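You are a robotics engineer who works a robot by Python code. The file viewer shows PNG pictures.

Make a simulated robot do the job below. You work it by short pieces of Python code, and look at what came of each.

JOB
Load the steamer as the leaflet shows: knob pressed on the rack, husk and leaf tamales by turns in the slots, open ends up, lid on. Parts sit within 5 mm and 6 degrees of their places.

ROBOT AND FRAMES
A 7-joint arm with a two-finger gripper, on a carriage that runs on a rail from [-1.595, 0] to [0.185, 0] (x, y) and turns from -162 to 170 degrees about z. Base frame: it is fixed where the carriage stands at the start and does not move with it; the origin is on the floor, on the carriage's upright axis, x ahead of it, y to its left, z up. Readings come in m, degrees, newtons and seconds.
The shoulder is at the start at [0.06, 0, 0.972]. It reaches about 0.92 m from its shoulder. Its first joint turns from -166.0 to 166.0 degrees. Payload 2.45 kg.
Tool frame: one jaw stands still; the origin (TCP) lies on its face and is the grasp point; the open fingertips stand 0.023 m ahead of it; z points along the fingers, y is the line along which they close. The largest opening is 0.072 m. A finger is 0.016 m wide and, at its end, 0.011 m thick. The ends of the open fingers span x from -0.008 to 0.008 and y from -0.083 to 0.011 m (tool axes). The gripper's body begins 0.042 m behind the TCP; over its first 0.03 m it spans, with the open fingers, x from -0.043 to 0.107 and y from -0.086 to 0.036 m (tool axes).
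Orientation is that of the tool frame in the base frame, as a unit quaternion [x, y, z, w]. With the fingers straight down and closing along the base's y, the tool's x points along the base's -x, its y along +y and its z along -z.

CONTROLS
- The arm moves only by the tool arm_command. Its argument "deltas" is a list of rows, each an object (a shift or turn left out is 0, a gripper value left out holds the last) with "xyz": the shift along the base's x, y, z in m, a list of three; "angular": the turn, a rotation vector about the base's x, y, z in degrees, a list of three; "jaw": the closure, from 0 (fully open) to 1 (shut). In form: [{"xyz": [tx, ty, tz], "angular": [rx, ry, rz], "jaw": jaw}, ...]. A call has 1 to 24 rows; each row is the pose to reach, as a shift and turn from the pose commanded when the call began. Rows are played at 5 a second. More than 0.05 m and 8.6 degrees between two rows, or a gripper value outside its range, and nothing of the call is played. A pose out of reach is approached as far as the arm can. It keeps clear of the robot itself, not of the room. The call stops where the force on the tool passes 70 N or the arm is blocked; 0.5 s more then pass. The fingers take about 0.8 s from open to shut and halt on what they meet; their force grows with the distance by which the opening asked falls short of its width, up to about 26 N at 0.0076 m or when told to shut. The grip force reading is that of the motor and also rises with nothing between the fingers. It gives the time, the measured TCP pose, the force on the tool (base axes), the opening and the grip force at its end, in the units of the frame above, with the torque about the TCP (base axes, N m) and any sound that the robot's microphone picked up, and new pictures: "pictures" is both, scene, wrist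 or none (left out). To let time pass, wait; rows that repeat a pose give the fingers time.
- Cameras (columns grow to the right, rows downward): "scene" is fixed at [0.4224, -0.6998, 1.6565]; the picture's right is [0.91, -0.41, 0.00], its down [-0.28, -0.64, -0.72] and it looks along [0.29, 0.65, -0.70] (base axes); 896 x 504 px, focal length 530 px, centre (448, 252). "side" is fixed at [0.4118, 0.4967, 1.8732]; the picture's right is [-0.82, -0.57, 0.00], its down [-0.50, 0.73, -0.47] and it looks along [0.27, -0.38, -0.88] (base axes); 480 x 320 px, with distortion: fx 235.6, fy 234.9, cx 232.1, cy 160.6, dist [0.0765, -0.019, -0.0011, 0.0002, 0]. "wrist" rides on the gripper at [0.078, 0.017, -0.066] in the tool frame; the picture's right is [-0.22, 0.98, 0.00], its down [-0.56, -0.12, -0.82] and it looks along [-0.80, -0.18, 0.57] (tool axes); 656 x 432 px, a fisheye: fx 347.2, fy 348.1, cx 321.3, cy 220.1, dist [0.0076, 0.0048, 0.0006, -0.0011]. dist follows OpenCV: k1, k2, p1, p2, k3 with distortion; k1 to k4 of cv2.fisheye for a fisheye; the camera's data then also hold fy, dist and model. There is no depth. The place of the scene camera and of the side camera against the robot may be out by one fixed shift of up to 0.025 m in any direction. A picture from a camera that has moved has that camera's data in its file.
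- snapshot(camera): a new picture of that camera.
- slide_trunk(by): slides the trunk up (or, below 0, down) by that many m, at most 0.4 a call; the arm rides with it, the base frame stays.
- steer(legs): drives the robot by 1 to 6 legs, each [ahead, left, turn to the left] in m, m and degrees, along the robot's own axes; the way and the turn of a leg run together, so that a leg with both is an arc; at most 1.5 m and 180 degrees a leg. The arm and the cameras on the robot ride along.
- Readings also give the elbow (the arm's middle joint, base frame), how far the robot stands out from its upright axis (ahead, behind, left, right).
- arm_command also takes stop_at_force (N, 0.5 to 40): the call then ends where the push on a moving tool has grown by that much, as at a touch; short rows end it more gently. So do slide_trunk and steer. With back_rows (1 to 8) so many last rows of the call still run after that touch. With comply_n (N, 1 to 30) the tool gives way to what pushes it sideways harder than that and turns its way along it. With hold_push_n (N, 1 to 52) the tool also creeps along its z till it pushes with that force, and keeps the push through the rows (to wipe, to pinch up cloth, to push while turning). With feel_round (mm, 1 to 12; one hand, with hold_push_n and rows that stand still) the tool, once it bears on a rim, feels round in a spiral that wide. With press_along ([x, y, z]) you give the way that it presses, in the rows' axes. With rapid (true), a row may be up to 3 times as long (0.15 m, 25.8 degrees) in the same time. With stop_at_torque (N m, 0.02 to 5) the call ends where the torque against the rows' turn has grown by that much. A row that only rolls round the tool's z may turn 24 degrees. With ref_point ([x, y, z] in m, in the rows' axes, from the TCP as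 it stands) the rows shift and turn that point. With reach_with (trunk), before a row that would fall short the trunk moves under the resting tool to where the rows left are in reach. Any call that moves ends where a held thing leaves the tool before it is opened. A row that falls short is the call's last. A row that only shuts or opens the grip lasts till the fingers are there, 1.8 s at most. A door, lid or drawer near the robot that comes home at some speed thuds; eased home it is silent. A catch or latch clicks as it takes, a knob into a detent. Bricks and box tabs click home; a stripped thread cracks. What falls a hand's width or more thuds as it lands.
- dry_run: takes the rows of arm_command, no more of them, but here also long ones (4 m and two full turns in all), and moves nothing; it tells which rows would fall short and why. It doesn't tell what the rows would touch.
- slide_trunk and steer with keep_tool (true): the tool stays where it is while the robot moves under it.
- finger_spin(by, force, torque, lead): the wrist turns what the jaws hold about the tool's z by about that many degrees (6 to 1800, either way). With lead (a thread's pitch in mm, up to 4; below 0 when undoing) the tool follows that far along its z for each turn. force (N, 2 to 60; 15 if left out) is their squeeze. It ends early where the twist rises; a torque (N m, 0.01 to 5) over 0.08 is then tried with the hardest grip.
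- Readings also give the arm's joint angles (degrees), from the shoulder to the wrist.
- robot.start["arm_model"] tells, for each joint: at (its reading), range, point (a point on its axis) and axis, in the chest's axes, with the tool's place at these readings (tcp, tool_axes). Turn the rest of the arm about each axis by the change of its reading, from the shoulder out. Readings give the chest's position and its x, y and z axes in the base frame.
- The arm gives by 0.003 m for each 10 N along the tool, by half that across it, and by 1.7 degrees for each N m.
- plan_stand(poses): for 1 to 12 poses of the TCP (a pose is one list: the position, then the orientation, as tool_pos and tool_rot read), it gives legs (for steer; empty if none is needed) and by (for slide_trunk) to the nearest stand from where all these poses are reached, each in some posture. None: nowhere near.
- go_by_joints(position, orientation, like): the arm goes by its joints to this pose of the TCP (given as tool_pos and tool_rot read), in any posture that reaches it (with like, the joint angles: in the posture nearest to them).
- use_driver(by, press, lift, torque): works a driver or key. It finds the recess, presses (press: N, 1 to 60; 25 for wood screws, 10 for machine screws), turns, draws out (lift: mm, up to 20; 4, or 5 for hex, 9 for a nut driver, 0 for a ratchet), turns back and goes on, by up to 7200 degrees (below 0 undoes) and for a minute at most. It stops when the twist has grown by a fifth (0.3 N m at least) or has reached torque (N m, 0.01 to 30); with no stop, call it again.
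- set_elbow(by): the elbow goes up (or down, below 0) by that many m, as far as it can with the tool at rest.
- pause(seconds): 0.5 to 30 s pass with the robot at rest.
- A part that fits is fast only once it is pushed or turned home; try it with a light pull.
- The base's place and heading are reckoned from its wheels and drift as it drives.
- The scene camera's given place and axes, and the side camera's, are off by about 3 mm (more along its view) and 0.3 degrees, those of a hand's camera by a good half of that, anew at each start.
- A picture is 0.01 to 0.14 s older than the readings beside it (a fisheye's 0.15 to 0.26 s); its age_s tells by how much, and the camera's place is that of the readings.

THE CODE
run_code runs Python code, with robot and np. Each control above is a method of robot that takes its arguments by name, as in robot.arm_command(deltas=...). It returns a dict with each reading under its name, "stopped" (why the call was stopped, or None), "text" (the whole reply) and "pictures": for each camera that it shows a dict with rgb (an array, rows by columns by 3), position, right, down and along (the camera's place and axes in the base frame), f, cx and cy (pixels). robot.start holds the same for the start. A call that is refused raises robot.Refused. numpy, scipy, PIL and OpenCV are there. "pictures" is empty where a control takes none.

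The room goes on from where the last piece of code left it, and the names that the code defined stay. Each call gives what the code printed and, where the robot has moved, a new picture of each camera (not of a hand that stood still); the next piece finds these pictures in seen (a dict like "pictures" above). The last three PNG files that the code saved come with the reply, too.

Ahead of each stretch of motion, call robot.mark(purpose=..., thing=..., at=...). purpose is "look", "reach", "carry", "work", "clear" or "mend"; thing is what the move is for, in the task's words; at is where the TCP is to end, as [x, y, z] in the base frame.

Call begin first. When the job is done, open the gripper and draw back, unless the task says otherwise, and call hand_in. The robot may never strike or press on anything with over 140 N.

Request:
begin()

```text
The code runs in /workdir/runs/start0.
clock: 0.0
tool_pos: [0.382, -0.255, 1.1431]
tool_rot: [0.0, 1.0, 0.001, 0.0]
wrist_force: [-0.6, 0.3, 0.2]
torque: [-0.01, 0.02, -0.01]
finger_gap: 0.0721
finger_force: 0.1
joint angles: [11.3, 8.0, -30.9, 97.8, -22.2, 89.7, -69.5]
elbow: [0.1433, -0.0355, 1.3691]
trunk travel left (down, up): [-0.455, 0.135]
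robot x, y, heading: [-0.0009, -0.0011, -0.0]
stands out: [0.442, 1.805, 0.232, 0.342]
chest position: [-0.0005, -0.0003, 0.9717]
chest axes: [[1.0, 0.0, 0.0], [0.0, 1.0, 0.0], [0.0, 0.0, 1.0]]
at 0 s; pictures: scene, wrist, side
```

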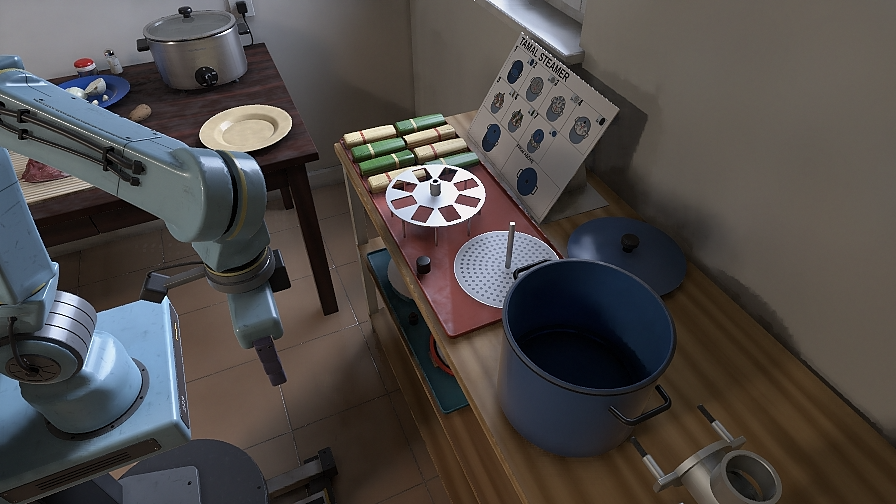

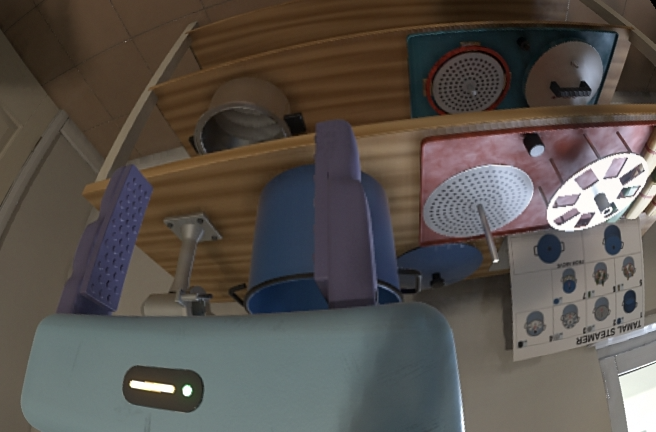

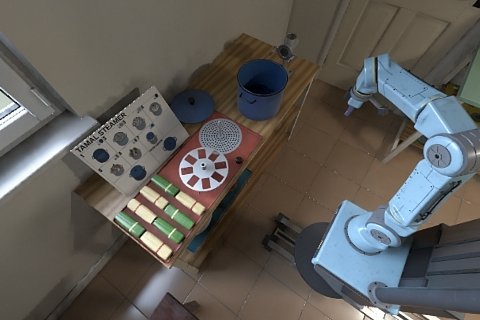

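```python
from PIL import Image
import cv2, json
print(robot.start.keys())
for k,v in robot.start.items():
    if k not in('pictures',): print(k,v)
P=robot.start['pictures']
for k,v in P.items():
    print(k,{a:b for a,b in v.items() if a!='rgb'})
    Image.fromarray(v['rgb']).save(f'/workdir/s0_{k}.png')
def crop(p,box,s,name):
    im=Image.fromarray(p['rgb'] if isinstance(p,dict) else p).crop(box)
    im=im.resize((int(im.width*s),int(im.height*s)),Image.LANCZOS); im.save(name); return im
crop(P['scene'],(460,20,630,230),6,'a.png')
crop(P['scene'],(325,100,585,340),5,'b.png')
crop(P['side'],(60,70,280,280),5,'c.png')
```

```text
dict_keys(['stopped', 'text', 'clock', 'tool_pos', 'tool_rot', 'wrist_force', 'torque', 'finger_gap', 'finger_force', 'joint angles', 'elbow', 'trunk travel left (down, up)', 'robot x, y, heading', 'stands out', 'chest position', 'chest axes', 'pictures', 'arm_model'])
stopped None
text clock: 0.0
tool_pos: [0.382, -0.255, 1.1431]
tool_rot: [0.0, 1.0, 0.001, 0.0]
wrist_force: [-0.6, 0.3, 0.2]
torque: [-0.01, 0.02, -0.01]
finger_gap: 0.0721
finger_force: 0.1
joint angles: [11.3, 8.0, -30.9, 97.8, -22.2, 89.7, -69.5]
elbow: [0.1433, -0.0355, 1.3691]
trunk travel left (down, up): [-0.455, 0.135]
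robot x, y, heading: [-0.0009, -0.0011, -0.0]
stands out: [0.442, 1.805, 0.232, 0.342]
chest position: [-0.0005, -0.0003, 0.9717]
chest axes: [[1.0, 0.0, 0.0], [0.0, 1.0, 0.0], [0.0, 0.0, 1.0]]
clock 0.0
tool_pos [0.382, -0.255, 1.1431]
tool_rot [0.0, 1.0, 0.001, 0.0]
wrist_force [-0.6, 0.3, 0.2]
torque [-0.01, 0.02, -0.01]
finger_gap 0.0721
finger_force 0.1
joint angles [11.3, 8.0, -30.9, 97.8, -22.2, 89.7, -69.5]
elbow [0.1433, -0.0355, 1.3691]
trunk travel left (down, up) [-0.455, 0.135]
robot x, y, heading [-0.0009, -0.0011, -0.0]
stands out [0.442, 1.805, 0.232, 0.342]
chest position [-0.0005, -0.0003, 0.9717]
chest axes [[1.0, 0.0, 0.0], [0.0, 1.0, 0.0], [0.0, 0.0, 1.0]]
arm_model {'at': [11.33, 8.04, -30.93, 97.83, -22.19, 89.72, -69.55], 'range': [[-164.0, 164.0], [-84.0, 118.0], [-147.0, 147.0], [2.0, 147.0], [-164.0, 164.0], [-164.0, 164.0], [-172.0, 172.0]], 'point': [[0.06, 0.0, -0.1684], [0.06, 0.0, 0.0], [0.0767, -0.0033, 0.1206], [0.1437, -0.0368, 0.3973], [0.226, -0.1099, 0.4079], [0.3817, -0.2555, 0.352], [0.3817, -0.2555, 0.282]], 'axis': [[0.0, 0.0, -1.0], [0.1964, 0.9805, 0.0], [0.1372, -0.0275, 0.9902], [0.6675, 0.7412, -0.0719], [0.7064, -0.6608, -0.2537], [0.8114, 0.3025, -0.5001], [0.0001, -0.0001, -1.0]], 'slides': [False, False, False, False, False, False, False], 'tcp': [0.3817, -0.2555, 0.1704], 'tool_axes': [[-1.0, 0.0, -0.0001], [0.0, 1.0, -0.0001], [0.0001, -0.0001, -1.0]]}
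scene {'position': array([ 0.4224, -0.6998,  1.6565]), 'right': array([ 0.9126, -0.4088,  0.    ]), 'down': array([-0.2849, -0.6361, -0.7171]), 'along': array([ 0.2932,  0.6544, -0.697 ]), 'f': 530.1, 'cx': 448.0, 'cy': 252.0, 'age_s': 0.11}
wrist {'position': array([ 0.3062, -0.2354,  1.2078]), 'right': array([0.2179, 0.9759, 0.0018]), 'down': array([ 0.5591, -0.1264,  0.8194]), 'along': array([ 0.7999, -0.1776, -0.5732]), 'f': 347.2, 'cx': 321.3, 'cy': 220.1, 'fy': 348.1, 'dist': array([ 0.0076,  0.0048,  0.0006, -0.0011]), 'model': 'fisheye', 'age_s': 0.189}
side {'position': array([0.4118, 0.4967, 1.8732]), 'right': array([-0.8213, -0.5705,  0.    ]), 'down': array([-0.504 ,  0.7256, -0.4684]), 'along': array([ 0.2672, -0.3847, -0.8835]), 'f': 235.6, 'cx': 232.1, 'cy': 160.6, 'fy': 234.9, 'dist': array([ 0.0765, -0.019 , -0.0011,  0.0002,  0.    ]), 'model': 'radial', 'age_s': 0.107}
at 0 s; pictures: a.png, b.png, c.png
```

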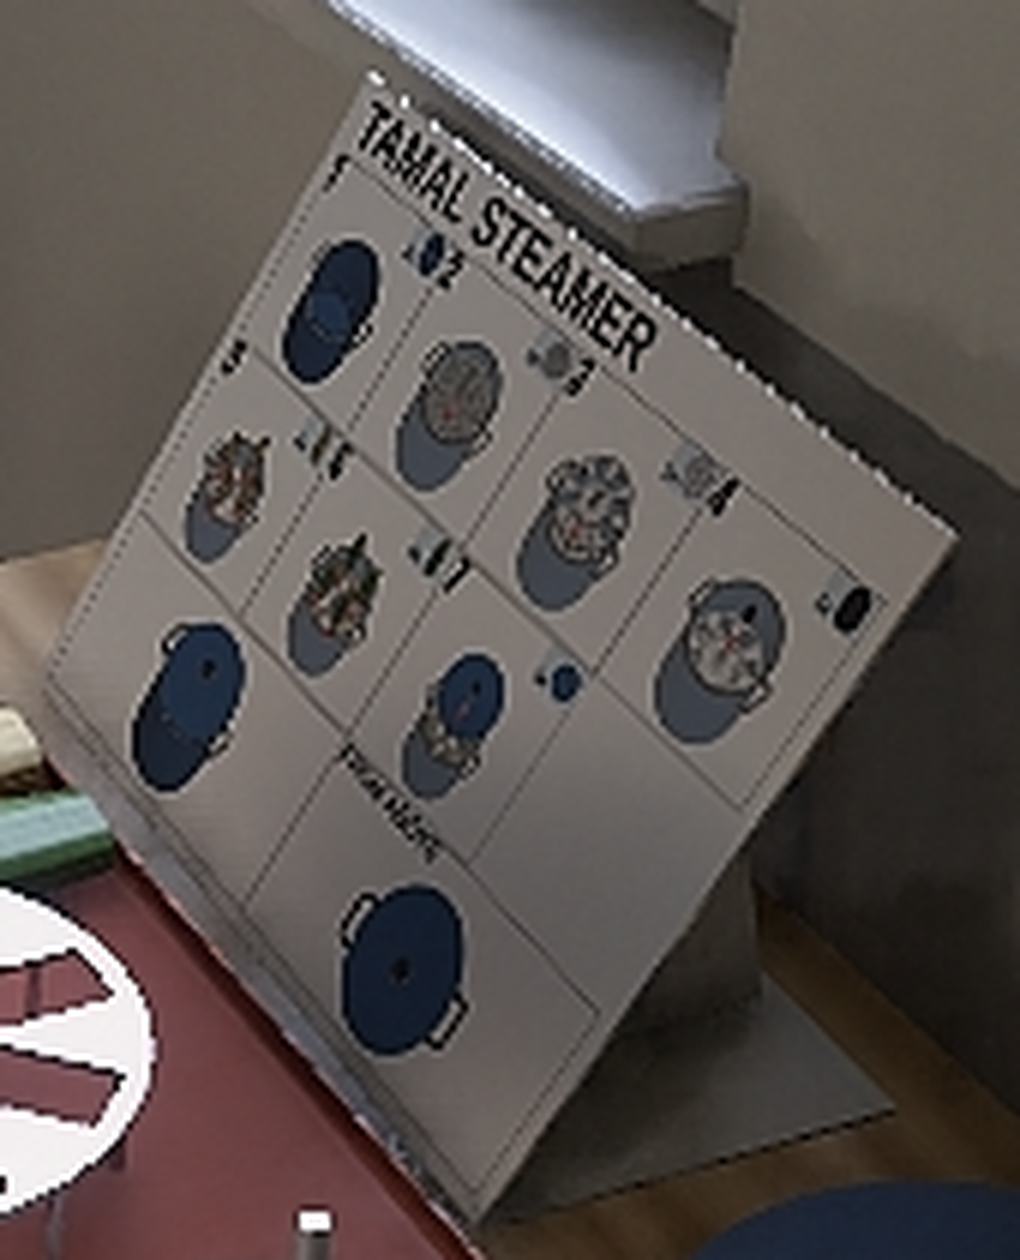

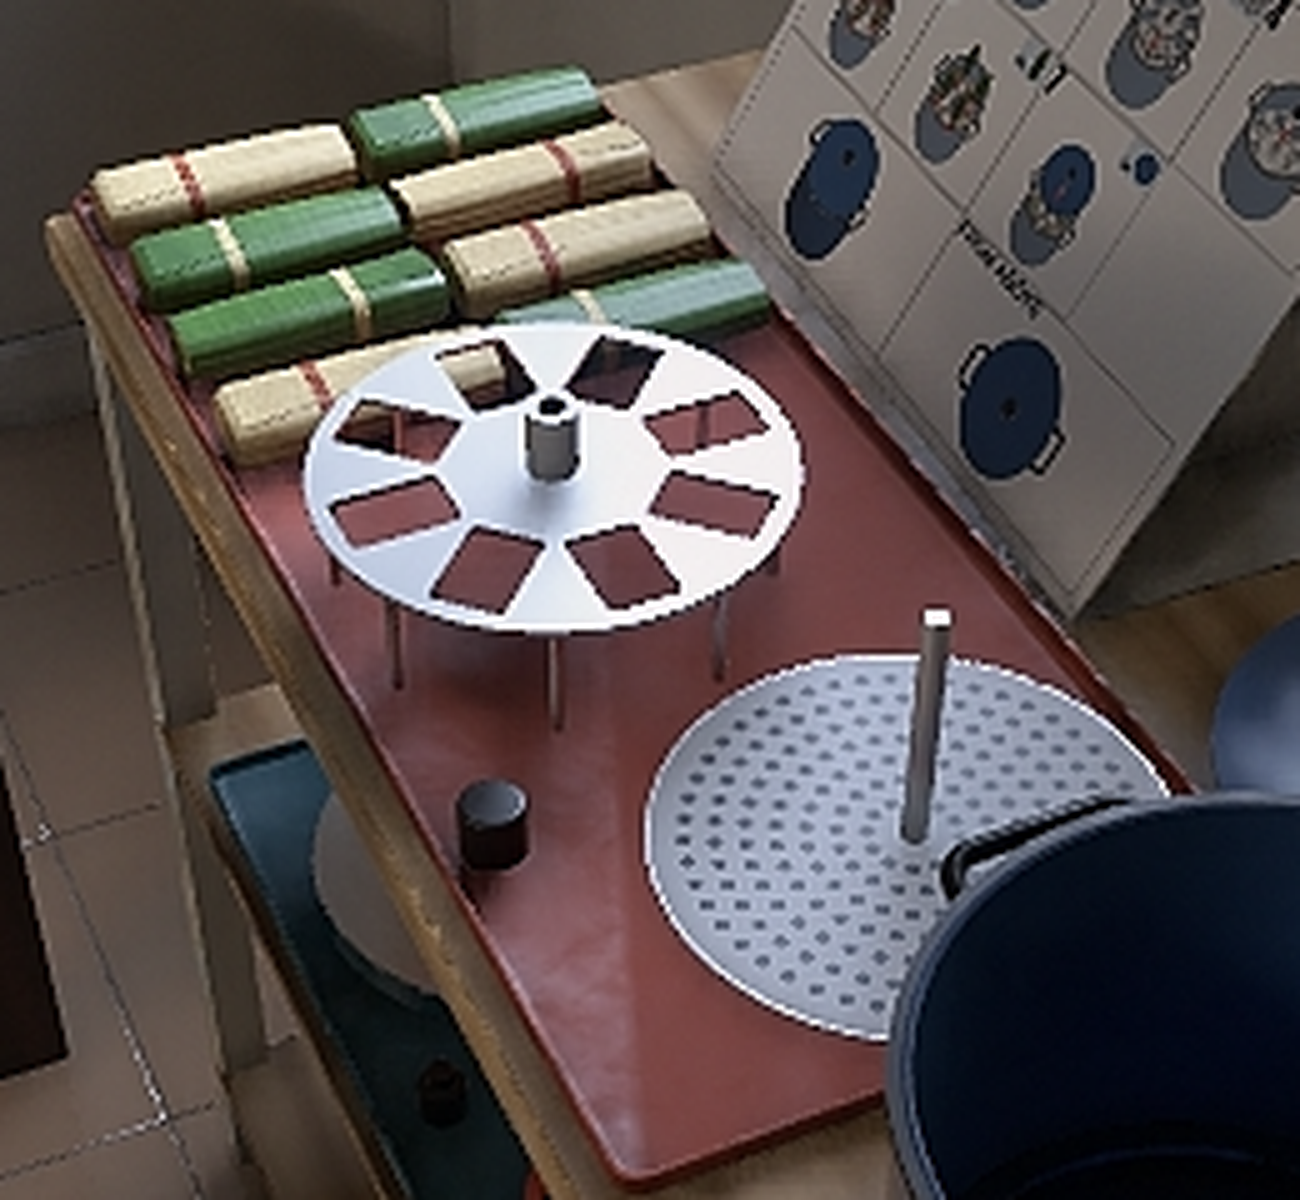

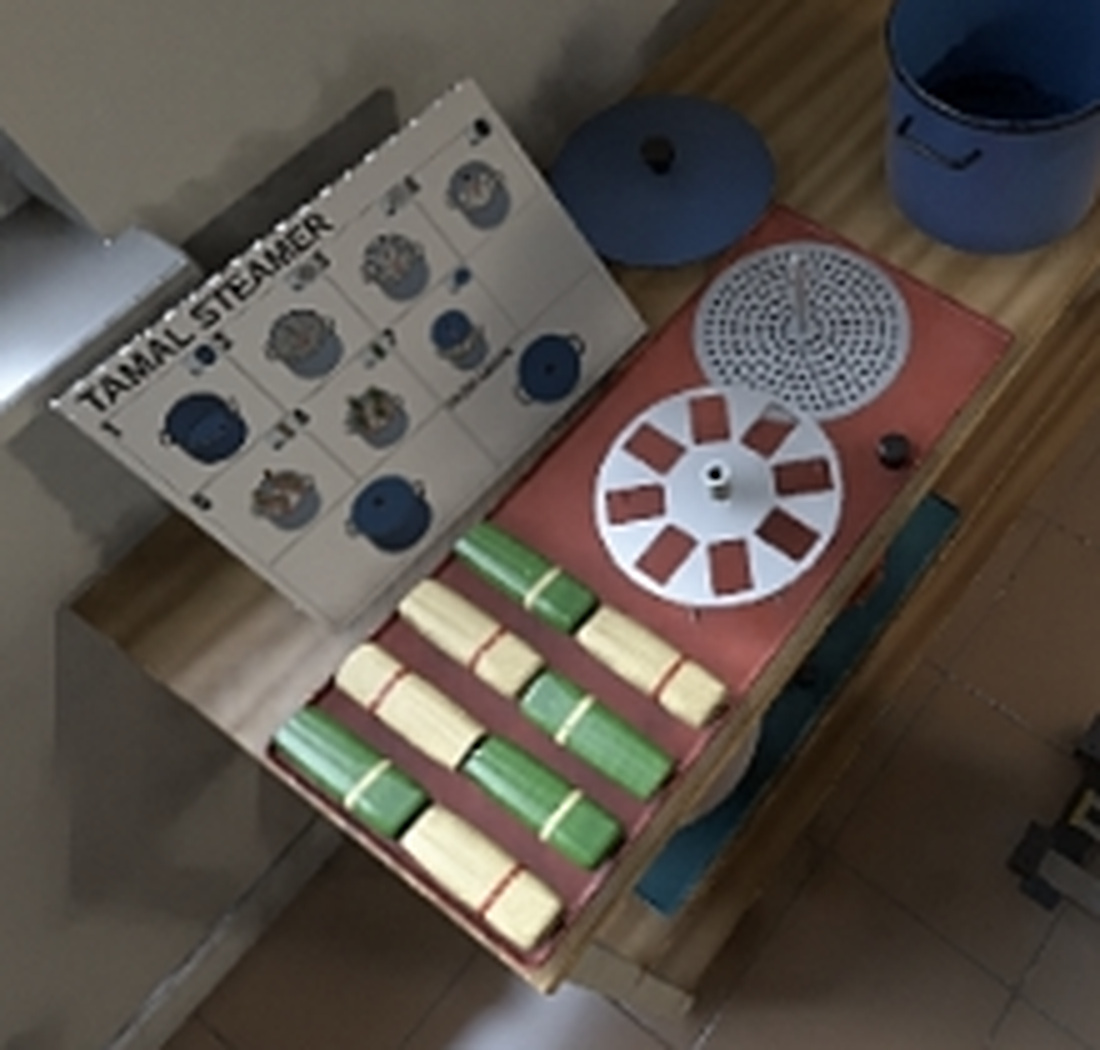

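```python
from scipy.spatial.transform import Rotation as Rot
from scipy.optimize import least_squares
np.set_printoptions(precision=4,suppress=True,linewidth=150)
def avg(cam,n=8):
    ims=[]
    for i in range(n):
        r=robot.snapshot(camera=cam)
        p=r['pictures'][cam]; ims.append(p['rgb'].astype(float))
    p=dict(p); p['rgbf']=np.mean(ims,0); p['rgb']=np.clip(p['rgbf']+.5,0,255).astype(np.uint8); p['std']=np.std(ims,0).mean()
    return p
def camR(p):
    R=np.array([p['right'],p['down'],p['along']],float)
    u,s,vt=np.linalg.svd(R); return u@vt
def proj(p,X):
    X=np.asarray(X,float); sh=X.shape[:-1]; X=X.reshape(-1,3)
    c=(X-np.array(p['position']))@camR(p).T
    fy=p.get('fy',p['f']); m=p.get('model')
    if m=='fisheye':
        r=np.hypot(c[:,0],c[:,1]); th=np.arctan2(r,c[:,2]); k=p['dist']
        td=th*(1+k[0]*th**2+k[1]*th**4+k[2]*th**6+k[3]*th**8)
        x=c[:,0]/np.maximum(r,1e-12)*td; y=c[:,1]/np.maximum(r,1e-12)*td
    else:
        x=c[:,0]/c[:,2]; y=c[:,1]/c[:,2]
        if m=='radial':
            k1,k2,p1,p2,k3=p['dist']; r2=x*x+y*y; g=1+k1*r2+k2*r2**2+k3*r2**3
            x,y=x*g+2*p1*x*y+p2*(r2+2*x*x), y*g+p1*(r2+2*y*y)+2*p2*x*y
    return np.stack([p['f']*x+p['cx'],fy*y+p['cy']],-1).reshape(*sh,2)
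def ray(p,uv):
    uv=np.asarray(uv,float); sh=uv.shape[:-1]; uv=uv.reshape(-1,2)
    fy=p.get('fy',p['f']); m=p.get('model')
    x=(uv[:,0]-p['cx'])/p['f']; y=(uv[:,1]-p['cy'])/fy
    if m=='fisheye':
        td=np.hypot(x,y); th=td.copy(); k=p['dist']
        for i in range(20): th=td/(1+k[0]*th**2+k[1]*th**4+k[2]*th**6+k[3]*th**8)
        s=np.sin(th)/np.maximum(td,1e-12); d=np.stack([x*s,y*s,np.cos(th)],-1)
    else:
        if m=='radial':
            k1,k2,p1,p2,k3=p['dist']; x0,y0=x.copy(),y.copy()
            for i in range(30):
                r2=x*x+y*y; g=1+k1*r2+k2*r2**2+k3*r2**3
                x,y=(x0-2*p1*x*y-p2*(r2+2*x*x))/g,(y0-p1*(r2+2*y*y)-2*p2*x*y)/g
        d=np.stack([x,y,np.ones_like(x)],-1); d/=np.linalg.norm(d,axis=1,keepdims=True)
    return (d@camR(p)).reshape(*sh,3)
def onz(p,uv,z):
    d=ray(p,uv); o=np.array(p['position']); t=(z-o[2])/d[...,2]; return o+d*t[...,None]
def tri(obs):
    A=np.zeros((3,3)); b=np.zeros(3)
    for p,uv in obs:
        d=ray(p,uv); M=np.eye(3)-np.outer(d,d); A+=M; b+=M@np.array(p['position'])
    X=np.linalg.solve(A,b)
    return X,[np.round(proj(p,X)-np.array(uv),1) for p,uv in obs]
from PIL import ImageDraw
def view(p,box,s,name,pts=None,lines=None,gamma=1.0,grid=0,rot=False):
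    a=p['rgbf'] if 'rgbf' in p else p['rgb'].astype(float)
    a=(255*(a/255)**gamma).clip(0,255).astype(np.uint8)
    im=Image.fromarray(a).crop(box); im=im.resize((int(im.width*s),int(im.height*s)),Image.BICUBIC)
    d=ImageDraw.Draw(im)
    f=lambda uv:((uv[0]+.5-box[0])*s,(uv[1]+.5-box[1])*s)
    if grid:
        for u in range((box[0]//grid+1)*grid,box[2],grid):
            x=f((u,0))[0]; d.line([(x,0),(x,8)],fill=(255,255,0)); d.text((x+2,8),str(u),fill=(255,255,0))
            for v in range((box[1]//grid+1)*grid,box[3],grid):
                y=f((0,v))[1]; d.ellipse([x-1,y-1,x+1,y+1],fill=(255,255,0))
        for v in range((box[1]//grid+1)*grid,box[3],grid):
            y=f((0,v))[1]; d.line([(0,y),(8,y)],fill=(255,255,0)); d.text((10,y-5),str(v),fill=(255,255,0))
    if pts is not None:
        for uv in proj(p,np.array(pts).reshape(-1,3)):
            x,y=f(uv); d.ellipse([x-2,y-2,x+2,y+2],outline=(255,0,255))
    if lines is not None:
        for L in lines:
            d.line([f(uv) for uv in proj(p,np.array(L))],fill=(0,255,0),width=1)
    if rot: im=im.rotate(180)
    im.save(name)
S0=avg('scene',10); D0=avg('side',10); W0=avg('wrist',10)
print(S0['std'],D0['std'],W0['std'])
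view(S0,(325,100,585,340),5,'a.png',grid=20)
view(D0,(100,50,310,280),5,'b.png',grid=20)
view(W0,(400,100,656,370),5,'c.png',grid=20)
```

```text
0.7032448531268614 0.7077951498085254 4.7845643173667005
at 0 s; pictures: a.png, b.png, c.png
```

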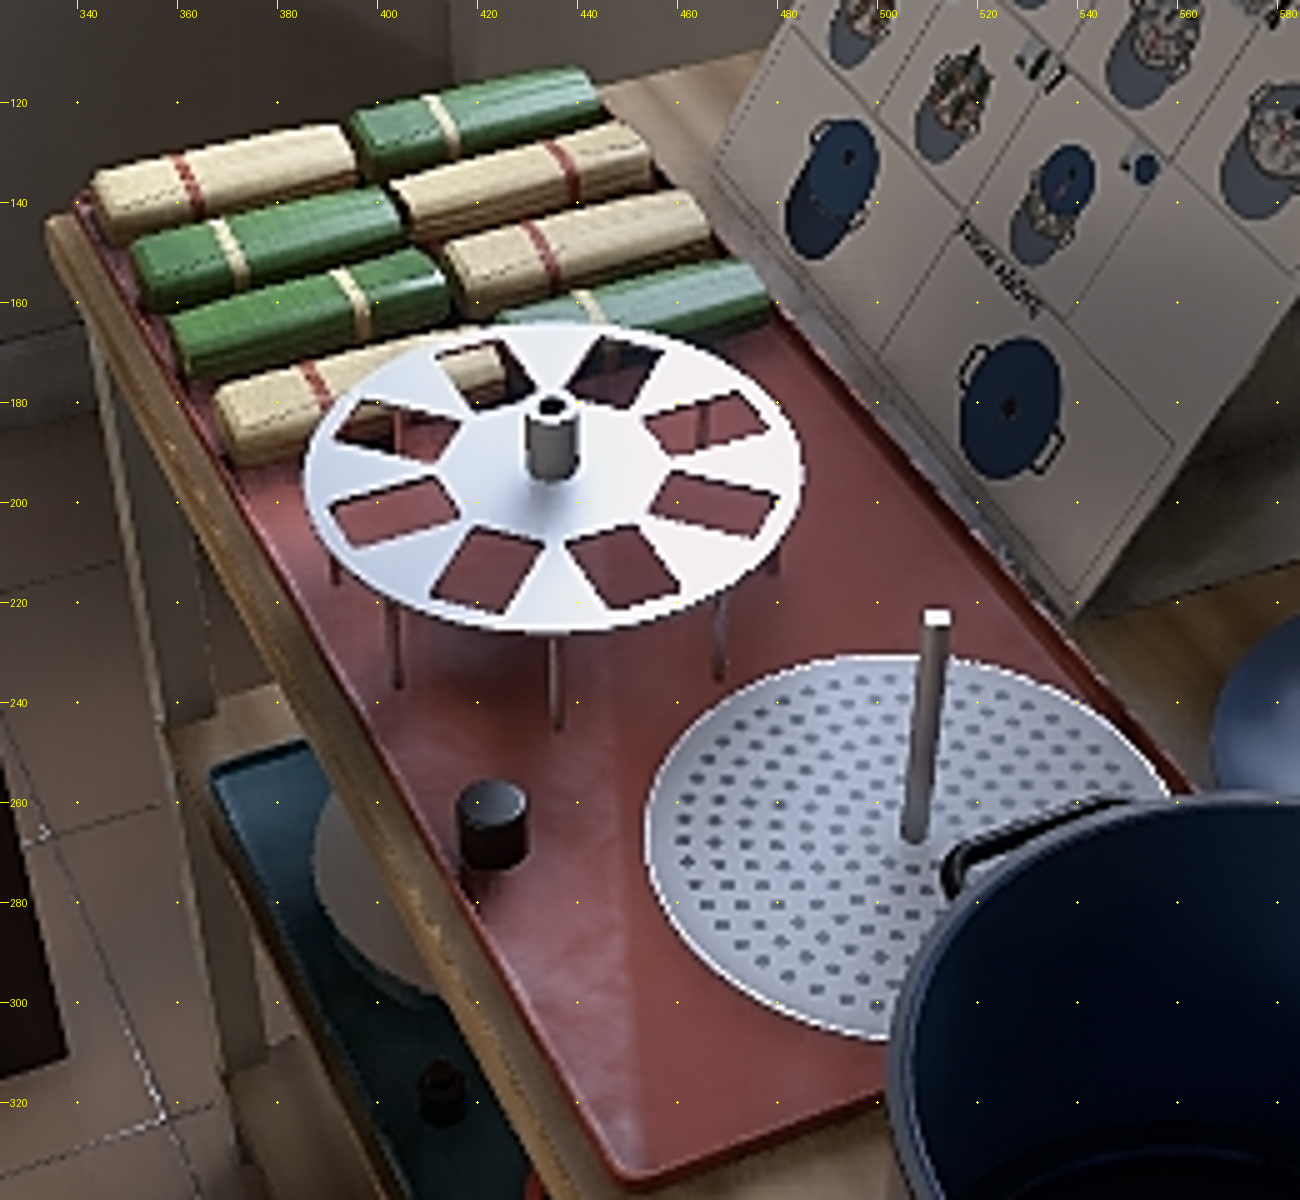

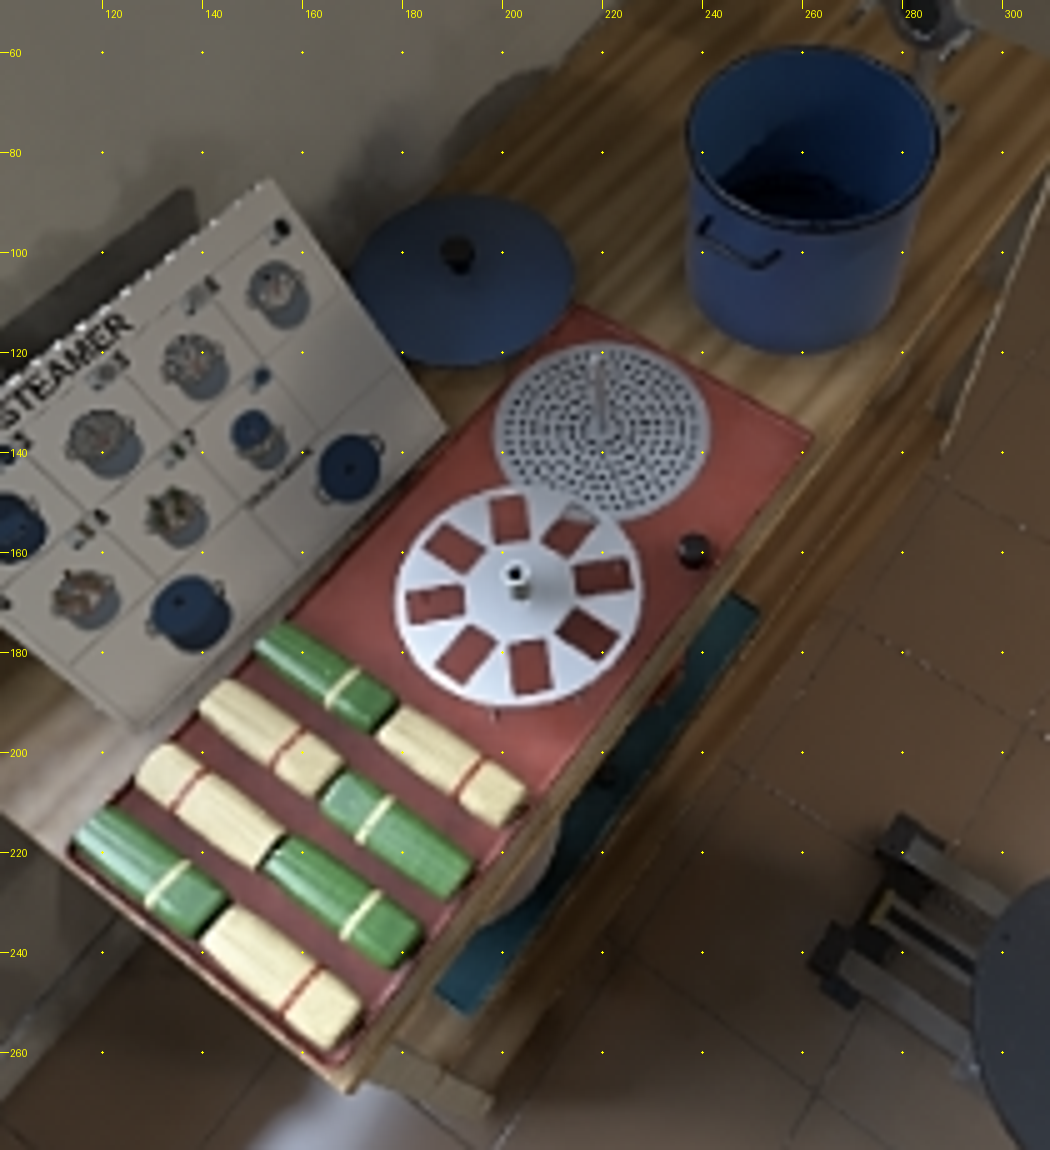

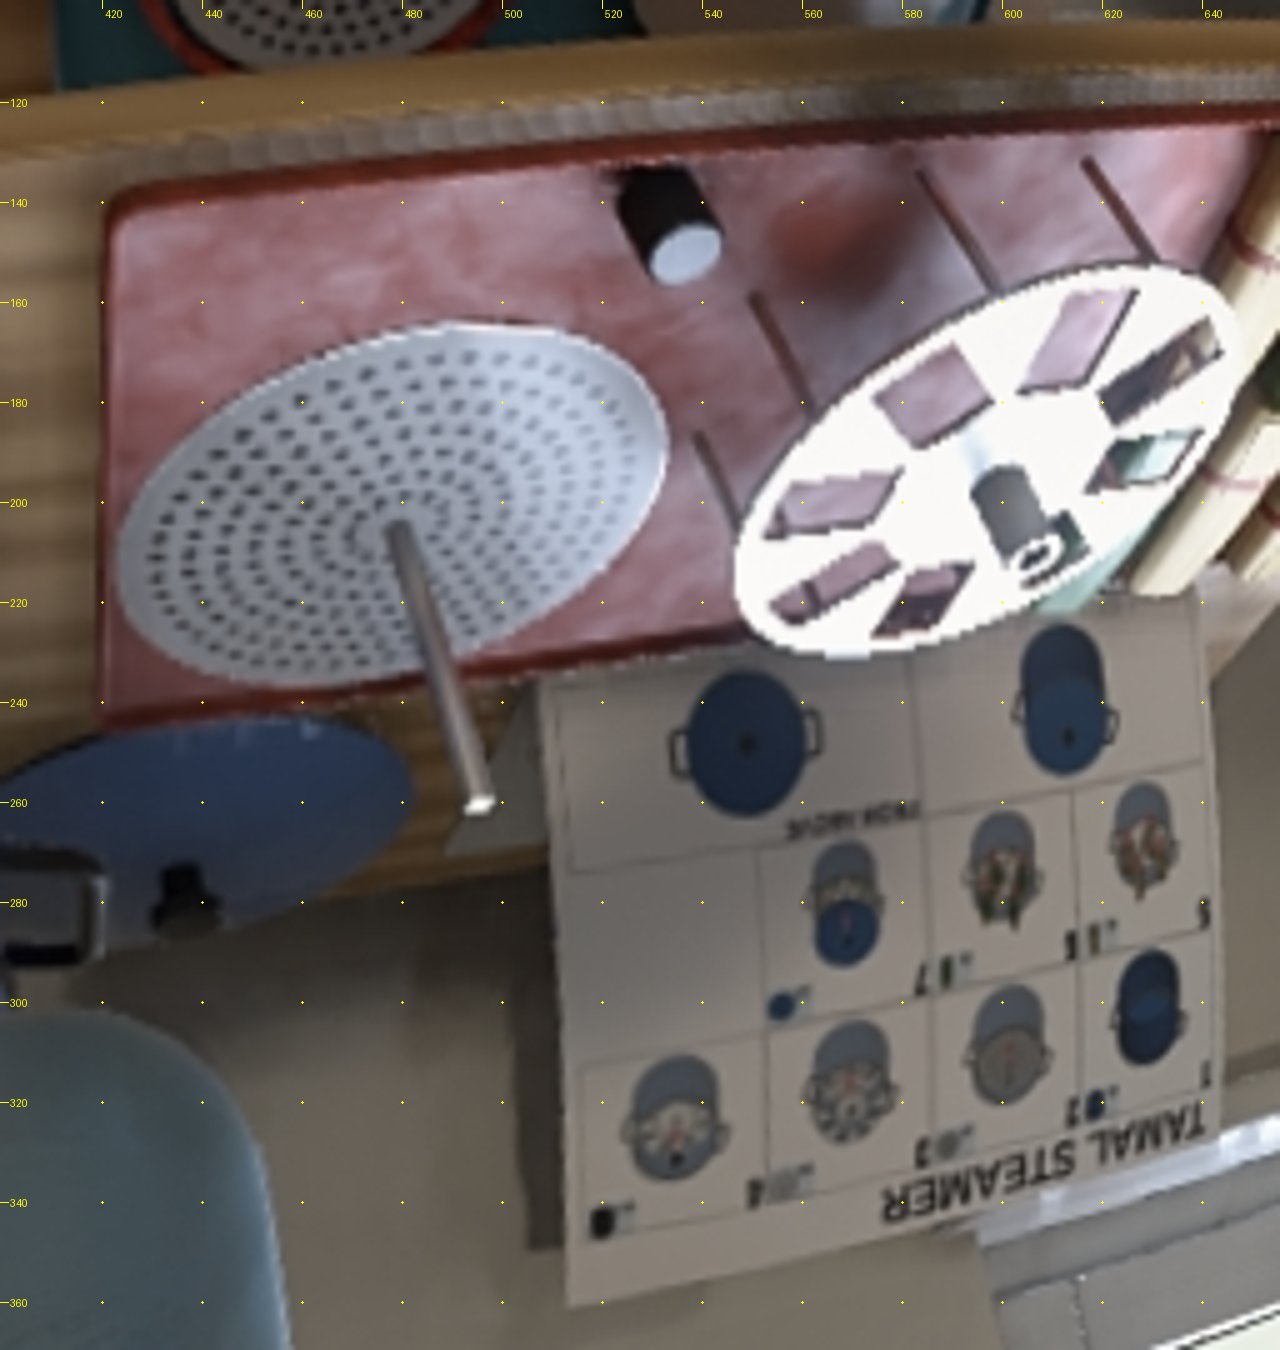

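```python
fs=lambda x,y:(325+x/5-.5,100+y/5-.5)
fd=lambda x,y:(100+x/5-.5,50+y/5-.5)
fw=lambda x,y:(400+x/5-.5,100+y/5-.5)
pts={'posttop':(fs(937,617),fd(597,357),fw(479,804)),
'postbase':(fs(913,836),fd(602,428),fw(398,527)),
'hubtop':(fs(551,406),fd(515,574),fw(1036,556)),
'knobtop':(fs(492,805),fd(693,548),fw(686,254)),
'traycorner':(fs(622,1180),fd(812,435),fw(110,200)),
'leafBR':(fs(1073,618),fd(446,430),fw(537,680)),
'leafknob':(fs(1009,408),fd(349,468),fw(747,743)),
'leafTR':((460+958/6-.5,20+537/6-.5),fd(267,178),fw(568,1306)),
}
for k,v in pts.items():
    print(k,tri([(S0,v[0]),(D0,v[1])]),tri([(S0,v[0]),(W0,v[2])]),tri([(D0,v[1]),(W0,v[2])]),sep='\n  ')
view(S0,(480,200,780,504),4,'a.png',grid=20,gamma=.6)
view(W0,(200,100,460,340),5,'b.png',grid=20,gamma=.7)
view(S0,(130,230,330,400),6,'c.png',grid=20,gamma=.7,pts=[[0.382,-0.255,1.1431],[0.382,-0.255,1.1201]])
```

```text
posttop
  (array([ 0.8573, -0.0348,  0.9732]), [array([-0.1,  0.1]), array([-0., -0.])])
  (array([ 0.8616, -0.0352,  0.9552]), [array([1.1, 6.4]), array([5.6, 4.4])])
  (array([ 0.8662, -0.0456,  0.9469]), [array([0.1, 1. ]), array([-1.4,  2.3])])
postbase
  (array([ 0.858 , -0.0355,  0.8513]), [array([ 0.3, -0.2]), array([0.1, 0.1])])
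  (array([ 0.8586, -0.0371,  0.8348]), [array([0.3, 5.6]), array([4.8, 3.8])])
  (array([ 0.8666, -0.0455,  0.8239]), [array([0.2, 1. ]), array([-1.3,  2.3])])
hubtop
  (array([0.7867, 0.184 , 0.9493]), [array([ 0.3, -0.2]), array([0.1, 0.1])])
  (array([0.7932, 0.1902, 0.9279]), [array([2. , 5.3]), array([5.7, 3.3])])
  (array([0.7948, 0.1774, 0.922 ]), [array([0.3, 0.9]), array([-1.1,  2. ])])
knobtop
  (array([0.6954, 0.0368, 0.8702]), [array([ 0.3, -0.1]), array([0.1, 0.1])])
  (array([0.6935, 0.0316, 0.8599]), [array([0.5, 5.2]), array([5.5, 4. ])])
  (array([0.7005, 0.0277, 0.8467]), [array([0.2, 0.5]), array([-0.7,  1.4])])
traycorner
  (array([ 0.6722, -0.1508,  0.8536]), [array([ 1. , -0.5]), array([0.3, 0.3])])
  (array([ 0.6653, -0.156 ,  0.8421]), [array([-1.2,  6.5]), array([6.2, 5.7])])
  (array([ 0.677 , -0.1646,  0.8238]), [array([0.3, 1.2]), array([-1.8,  3.7])])
leafBR
  (array([0.9916, 0.0581, 0.8503]), [array([-0.4,  0.3]), array([-0.1, -0.1])])
  (array([0.996 , 0.0561, 0.8342]), [array([0.9, 5.5]), array([4.4, 3.3])])
  (array([1.0039, 0.0488, 0.8221]), [array([0.1, 0.5]), array([-0.6,  1.1])])
leafknob
  (array([1.0157, 0.1646, 0.8915]), [array([ 0., -0.]), array([0., 0.])])
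  (array([1.0239, 0.1673, 0.8701]), [array([1.5, 5.6]), array([4.6, 3.3])])
  (array([1.0307, 0.1575, 0.8601]), [array([0.2, 0.9]), array([-1. ,  1.6])])
leafTR
  (array([1.1415, 0.0531, 1.1086]), [array([-1. ,  0.9]), array([-0.4, -0.5])])
  (array([1.1555, 0.0552, 1.0918]), [array([2.1, 6.4]), array([4.3, 3.3])])
  (array([1.1581, 0.0439, 1.0837]), [array([-0. ,  0.8]), array([-0.9,  1.2])])
at 0 s; pictures: a.png, b.png, c.png
```

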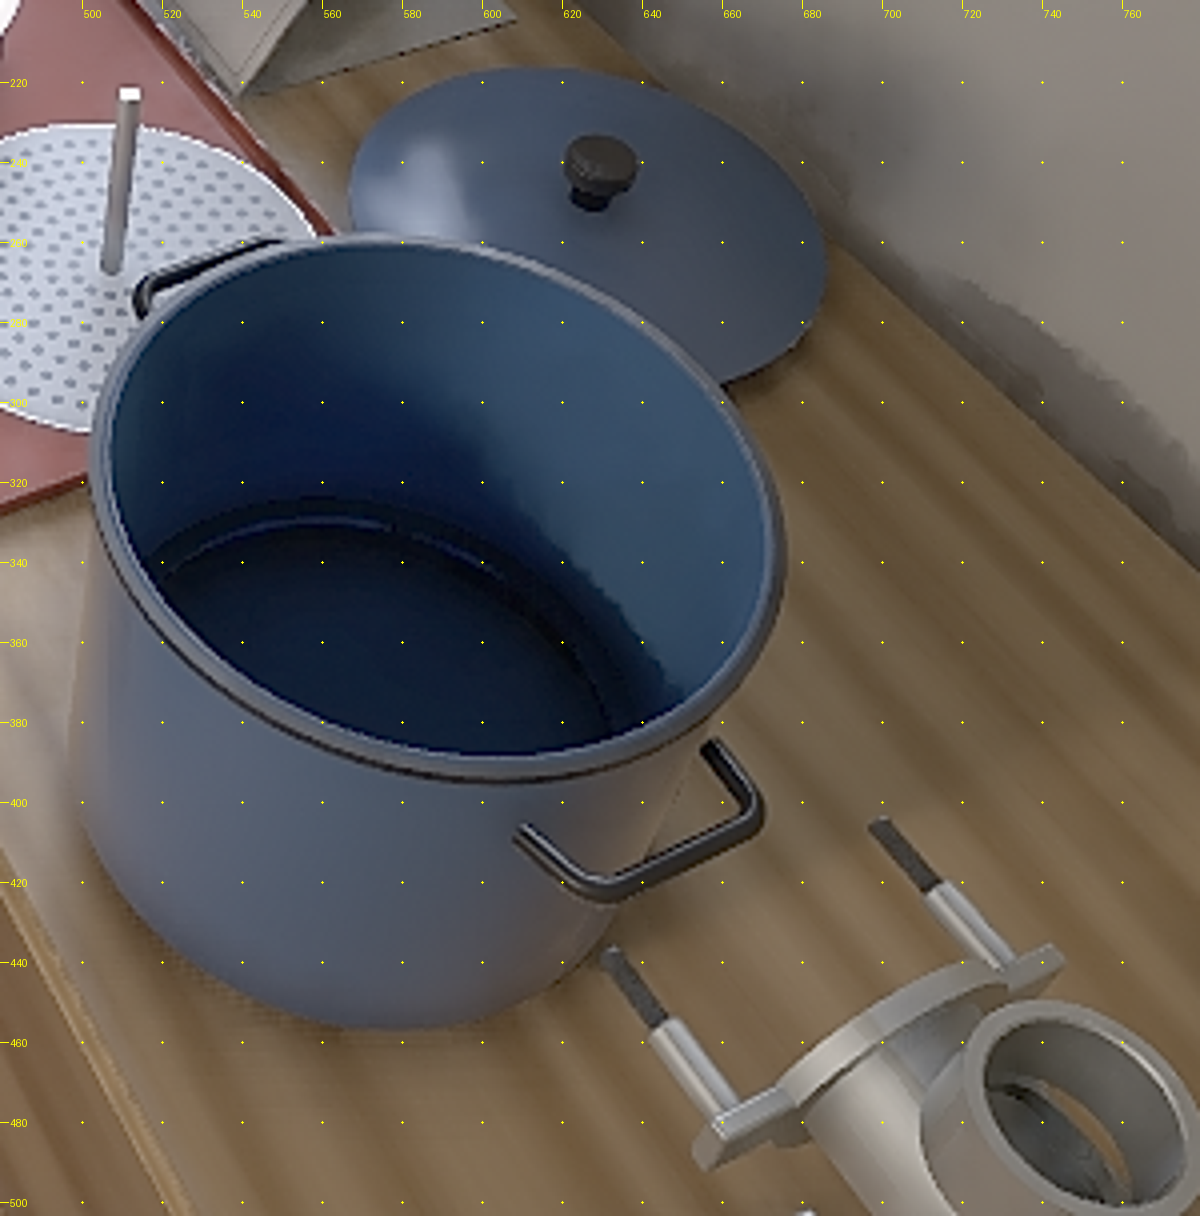

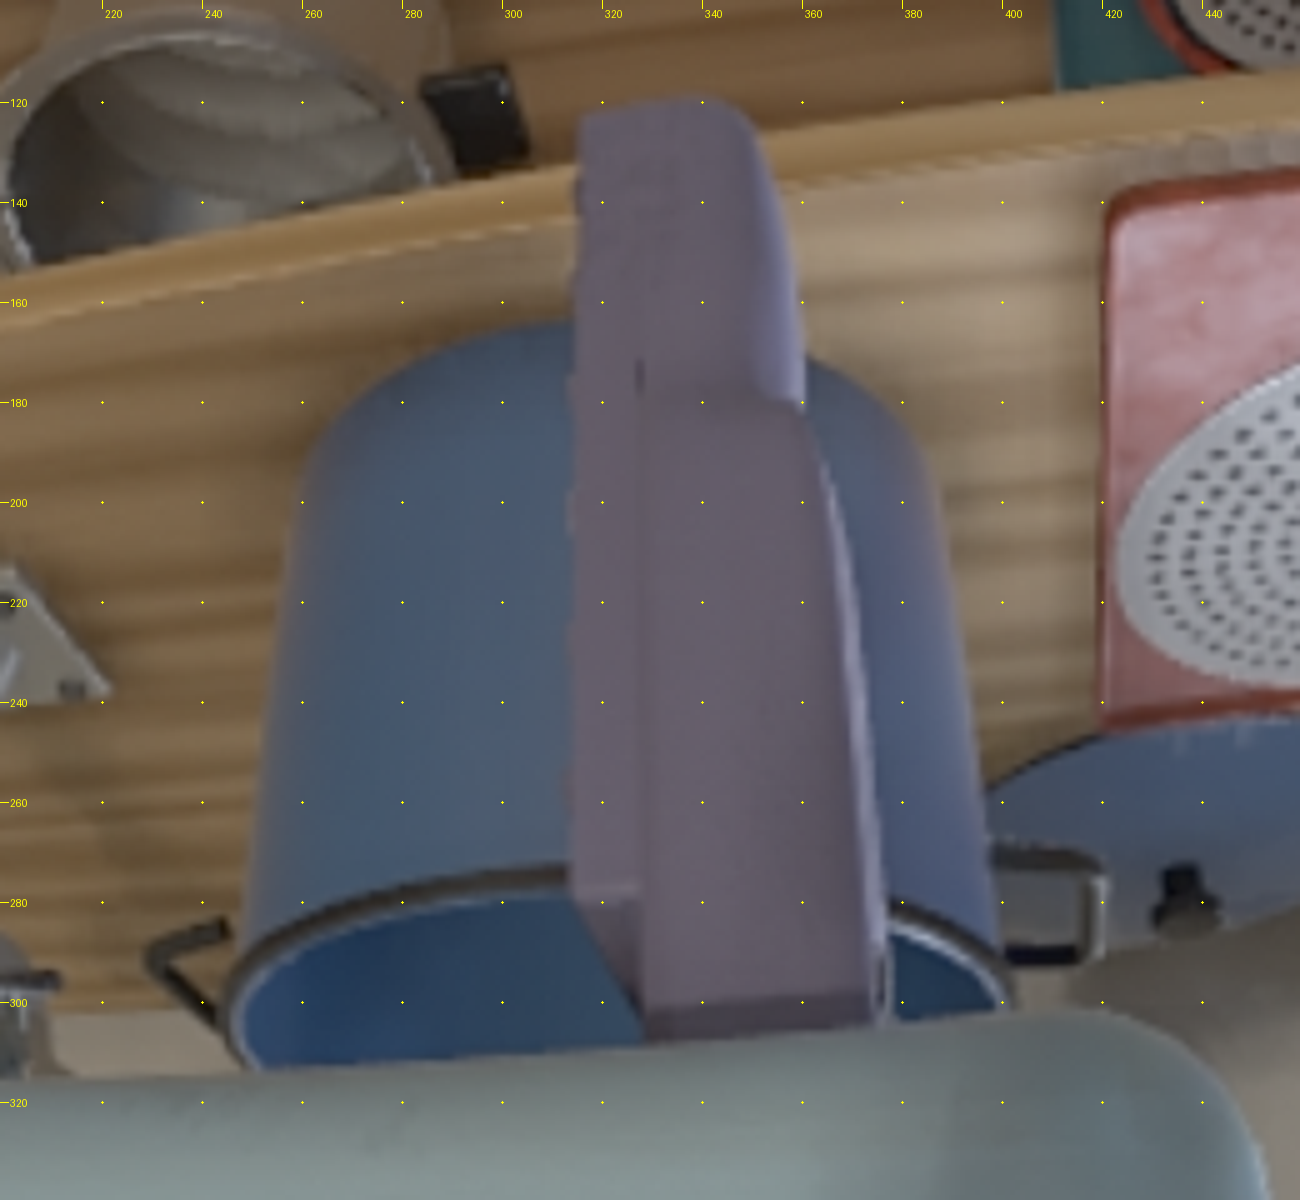

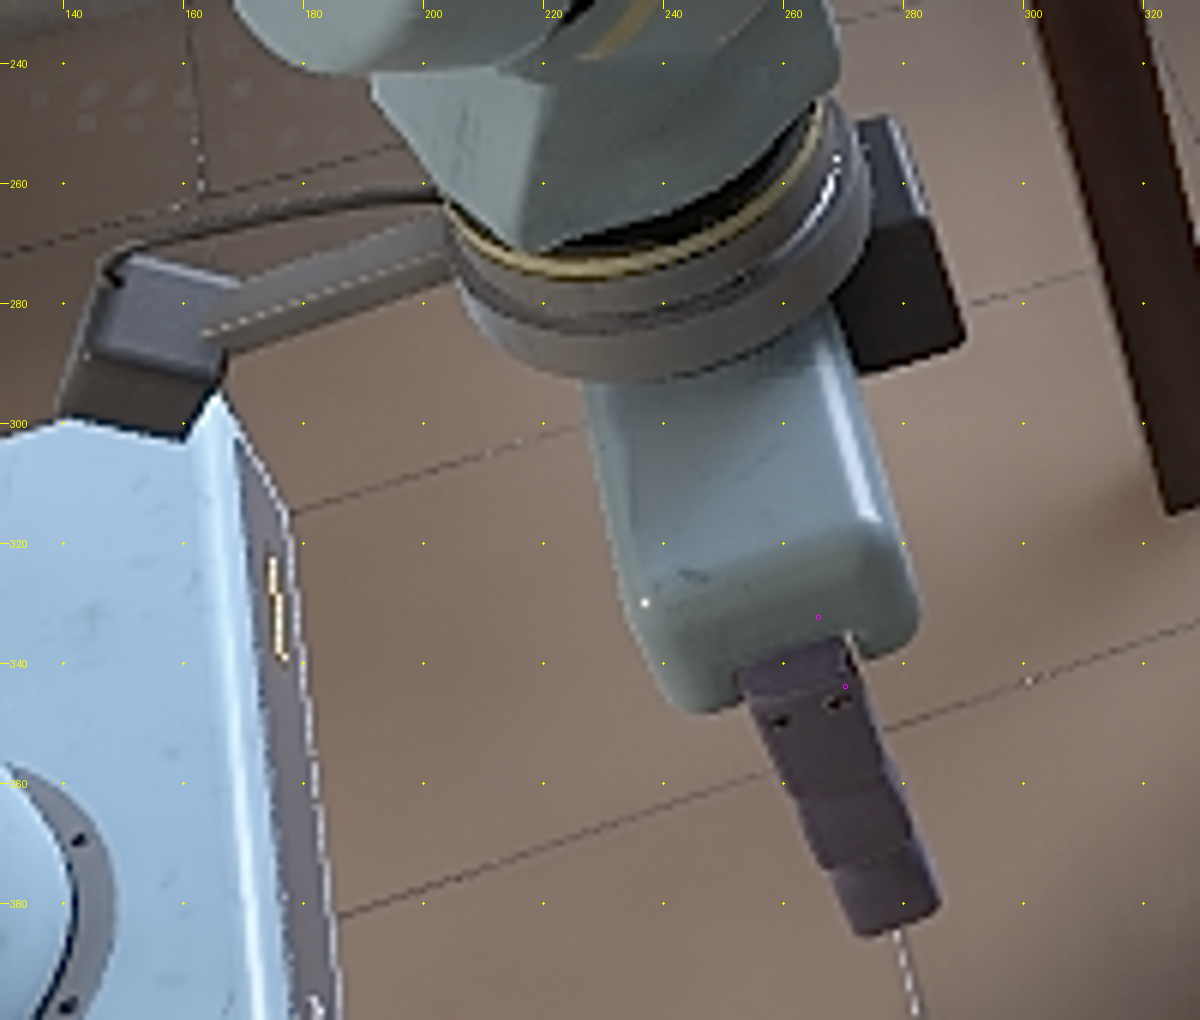

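```python
def adj(p,dt,dr):
    q=dict(p); Rm=Rot.from_rotvec(dr).as_matrix()
    q['position']=np.array(p['position'])+dt
    for k in('right','down','along'): q[k]=Rm@np.array(p[k])
    return q
T0p=np.array(robot.start['tool_pos']); T0R=Rot.from_quat(robot.start['tool_rot']).as_matrix()
pts['lidknob']=((480+601/4-.5,200+160/4-.5),fd(457,251),(200+1188/5-.5,100+922/5-.5))
names=list(pts)
X0=np.array([tri([(S0,pts[k][0]),(D0,pts[k][1])])[0] for k in names])
def unpack(x):
    sh=x[:3]
    return adj(S0,sh+x[3:6],x[6:9]),adj(D0,sh+x[9:12],x[12:15]),adj(W0,x[15:18],x[18:21]),x[21:].reshape(-1,3)
def res(x):
    s,d,w,X=unpack(x); r=[]
    for i,k in enumerate(names):
        sg=1.5 if k in('traycorner','lidknob','leafTR') else .4
        for c,uv in zip((s,d,w),pts[k]): r+=list((proj(c,X[i])-uv)/sg)
    tip=T0p+T0R@np.array([0,-0.082,0.022])
    r+=list((proj(s,tip)-np.array([130+903/6-.5,230+926/6-.5]))/1.5)
    r+=list(x[:3]/.02)+list(x[3:6]/.002)+list(x[6:9]/.004)+list(x[9:12]/.002)+list(x[12:15]/.004)+list(x[15:18]/.0015)+list(x[18:21]/.003)
    return np.array(r)
sol=least_squares(res,np.r_[np.zeros(21),X0.ravel()]); print(sol.x[:21].reshape(-1,3),sol.cost)
S1,D1,W1,X=unpack(sol.x)
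for k,x in zip(names,X): print(k,x)
def circ(c,r,n=90):
    a=np.linspace(0,2*np.pi,n); return np.array(c)+r*np.c_[np.cos(a),np.sin(a),0*a]
def fitcirc(obs,x0):
    def rr(x):
        return np.concatenate([np.linalg.norm(onz(p,np.array(uv),x[2])[:,:2]-x[:2],axis=1)-x[3] for p,uv in obs])
    s=least_squares(rr,x0); return s.x,np.std(s.fun)
fs4=lambda x,y:(480+x/4-.5,200+y/4-.5); fw2=lambda x,y:(200+x/5-.5,100+y/5-.5)
rim=fitcirc([(S1,[fs4(*a) for a in [(110,460),(370,243),(600,299),(767,545),(700,690),(500,756),(300,708),(160,592),(180,313)]]),
 (D1,[fd(*a) for a in [(690,130),(810,48),(935,140),(820,224),(730,200)]]),
 (W1,[fw2(*a) for a in [(243,1020),(400,921),(560,897),(900,930),(1000,1005)]])],[.8,-.3,1.0,.11]); print('rim',rim)
print('plate',fitcirc([(S1,[fs(*a) for a in [(645,830),(880,655),(1100,722),(870,1040),(720,973),(720,702)]]),(D1,[fd(*a) for a in [(494,432),(711,430),(600,341),(625,521)]]),(W1,[fw(*a) for a in [(118,570),(480,322),(669,450),(330,686),(250,400),(560,582)]])],[.86,-.04,.83,.1]))
print('rack',fitcirc([(S1,[fs(*a) for a in [(304,480),(550,322),(805,475),(550,634),(380,590),(730,588)]]),(D1,[fd(*a) for a in [(395,595),(643,595),(520,486),(520,705)]]),(W1,[fw(*a) for a in [(733,570),(850,658),(1140,264),(1245,350),(900,342)]])],[.8,.18,.9,.1]))
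print('lid',fitcirc([(S1,[fs4(*a) for a in [(349,195),(540,67),(700,108),(827,265),(760,370),(400,105)]]),(D1,[fd(*a) for a in [(576,275),(470,195),(460,366),(385,223),(540,340)]]),(W1,[fw(*a) for a in [(414,790),(270,716),(100,745),(300,890)]])],[1.05,-.1,.83,.11]))
tam={'A':[(380,725),(520,810)],'B':[(268,635),(385,716)],'C':[(330,785),(462,883)],'D':[(212,693),(335,780)],'E':[(275,852),(410,952)],'F':[(148,758),(272,852)],'G':[(215,922),(350,1030)],'H':[(85,823),(215,920)]}
for k,v in tam.items(): print(k,onz(D1,np.array([fd(*a) for a in v]),0.848).ravel())
```

```text
[[-0.0013 -0.0041 -0.0213]
 [ 0.0003  0.0001 -0.0005]
 [-0.0018  0.0028 -0.0046]
 [-0.0003 -0.0001  0.0003]
 [-0.0018  0.0002 -0.0005]
 [-0.0003  0.0004  0.0004]
 [ 0.0009 -0.0016  0.0021]] 7.91594703660253
posttop [ 0.8572 -0.0428  0.9489]
postbase [ 0.857  -0.0431  0.827 ]
hubtop [0.7868 0.1772 0.9244]
knobtop [0.6946 0.0281 0.8495]
traycorner [ 0.6685 -0.1595  0.8284]
leafBR [0.9918 0.0489 0.8273]
leafknob [1.0169 0.1568 0.8652]
leafTR [1.1433 0.0443 1.085 ]
lidknob [ 1.1049 -0.1187  0.8731]
rim (array([ 0.8109, -0.341 ,  1.0198,  0.1184]), np.float64(0.001004588901963304))
plate (array([ 0.8567, -0.0439,  0.8267,  0.1131]), np.float64(0.003408613109347319))
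rack (array([0.7873, 0.1756, 0.8904, 0.1134]), np.float64(0.001971802578577434))
lid (array([ 1.1055, -0.1187,  0.8281,  0.1237]), np.float64(0.003925681568309056))
A [0.8231 0.338  0.848  0.6728 0.3281 0.848 ]
B [0.9659 0.3298 0.848  0.8251 0.3291 0.848 ]
C [0.822  0.4038 0.848  0.6744 0.4041 0.848 ]
D [0.9666 0.3997 0.848  0.8215 0.398  0.848 ]
E [0.8203 0.4725 0.848  0.6739 0.4702 0.848 ]
F [0.968  0.4741 0.848  0.8223 0.4739 0.848 ]
G [0.8202 0.541  0.848  0.6742 0.5406 0.848 ]
H [0.9686 0.5434 0.848  0.8213 0.5399 0.848 ]
at 0 s; pictures: none, as the robot has not moved
```

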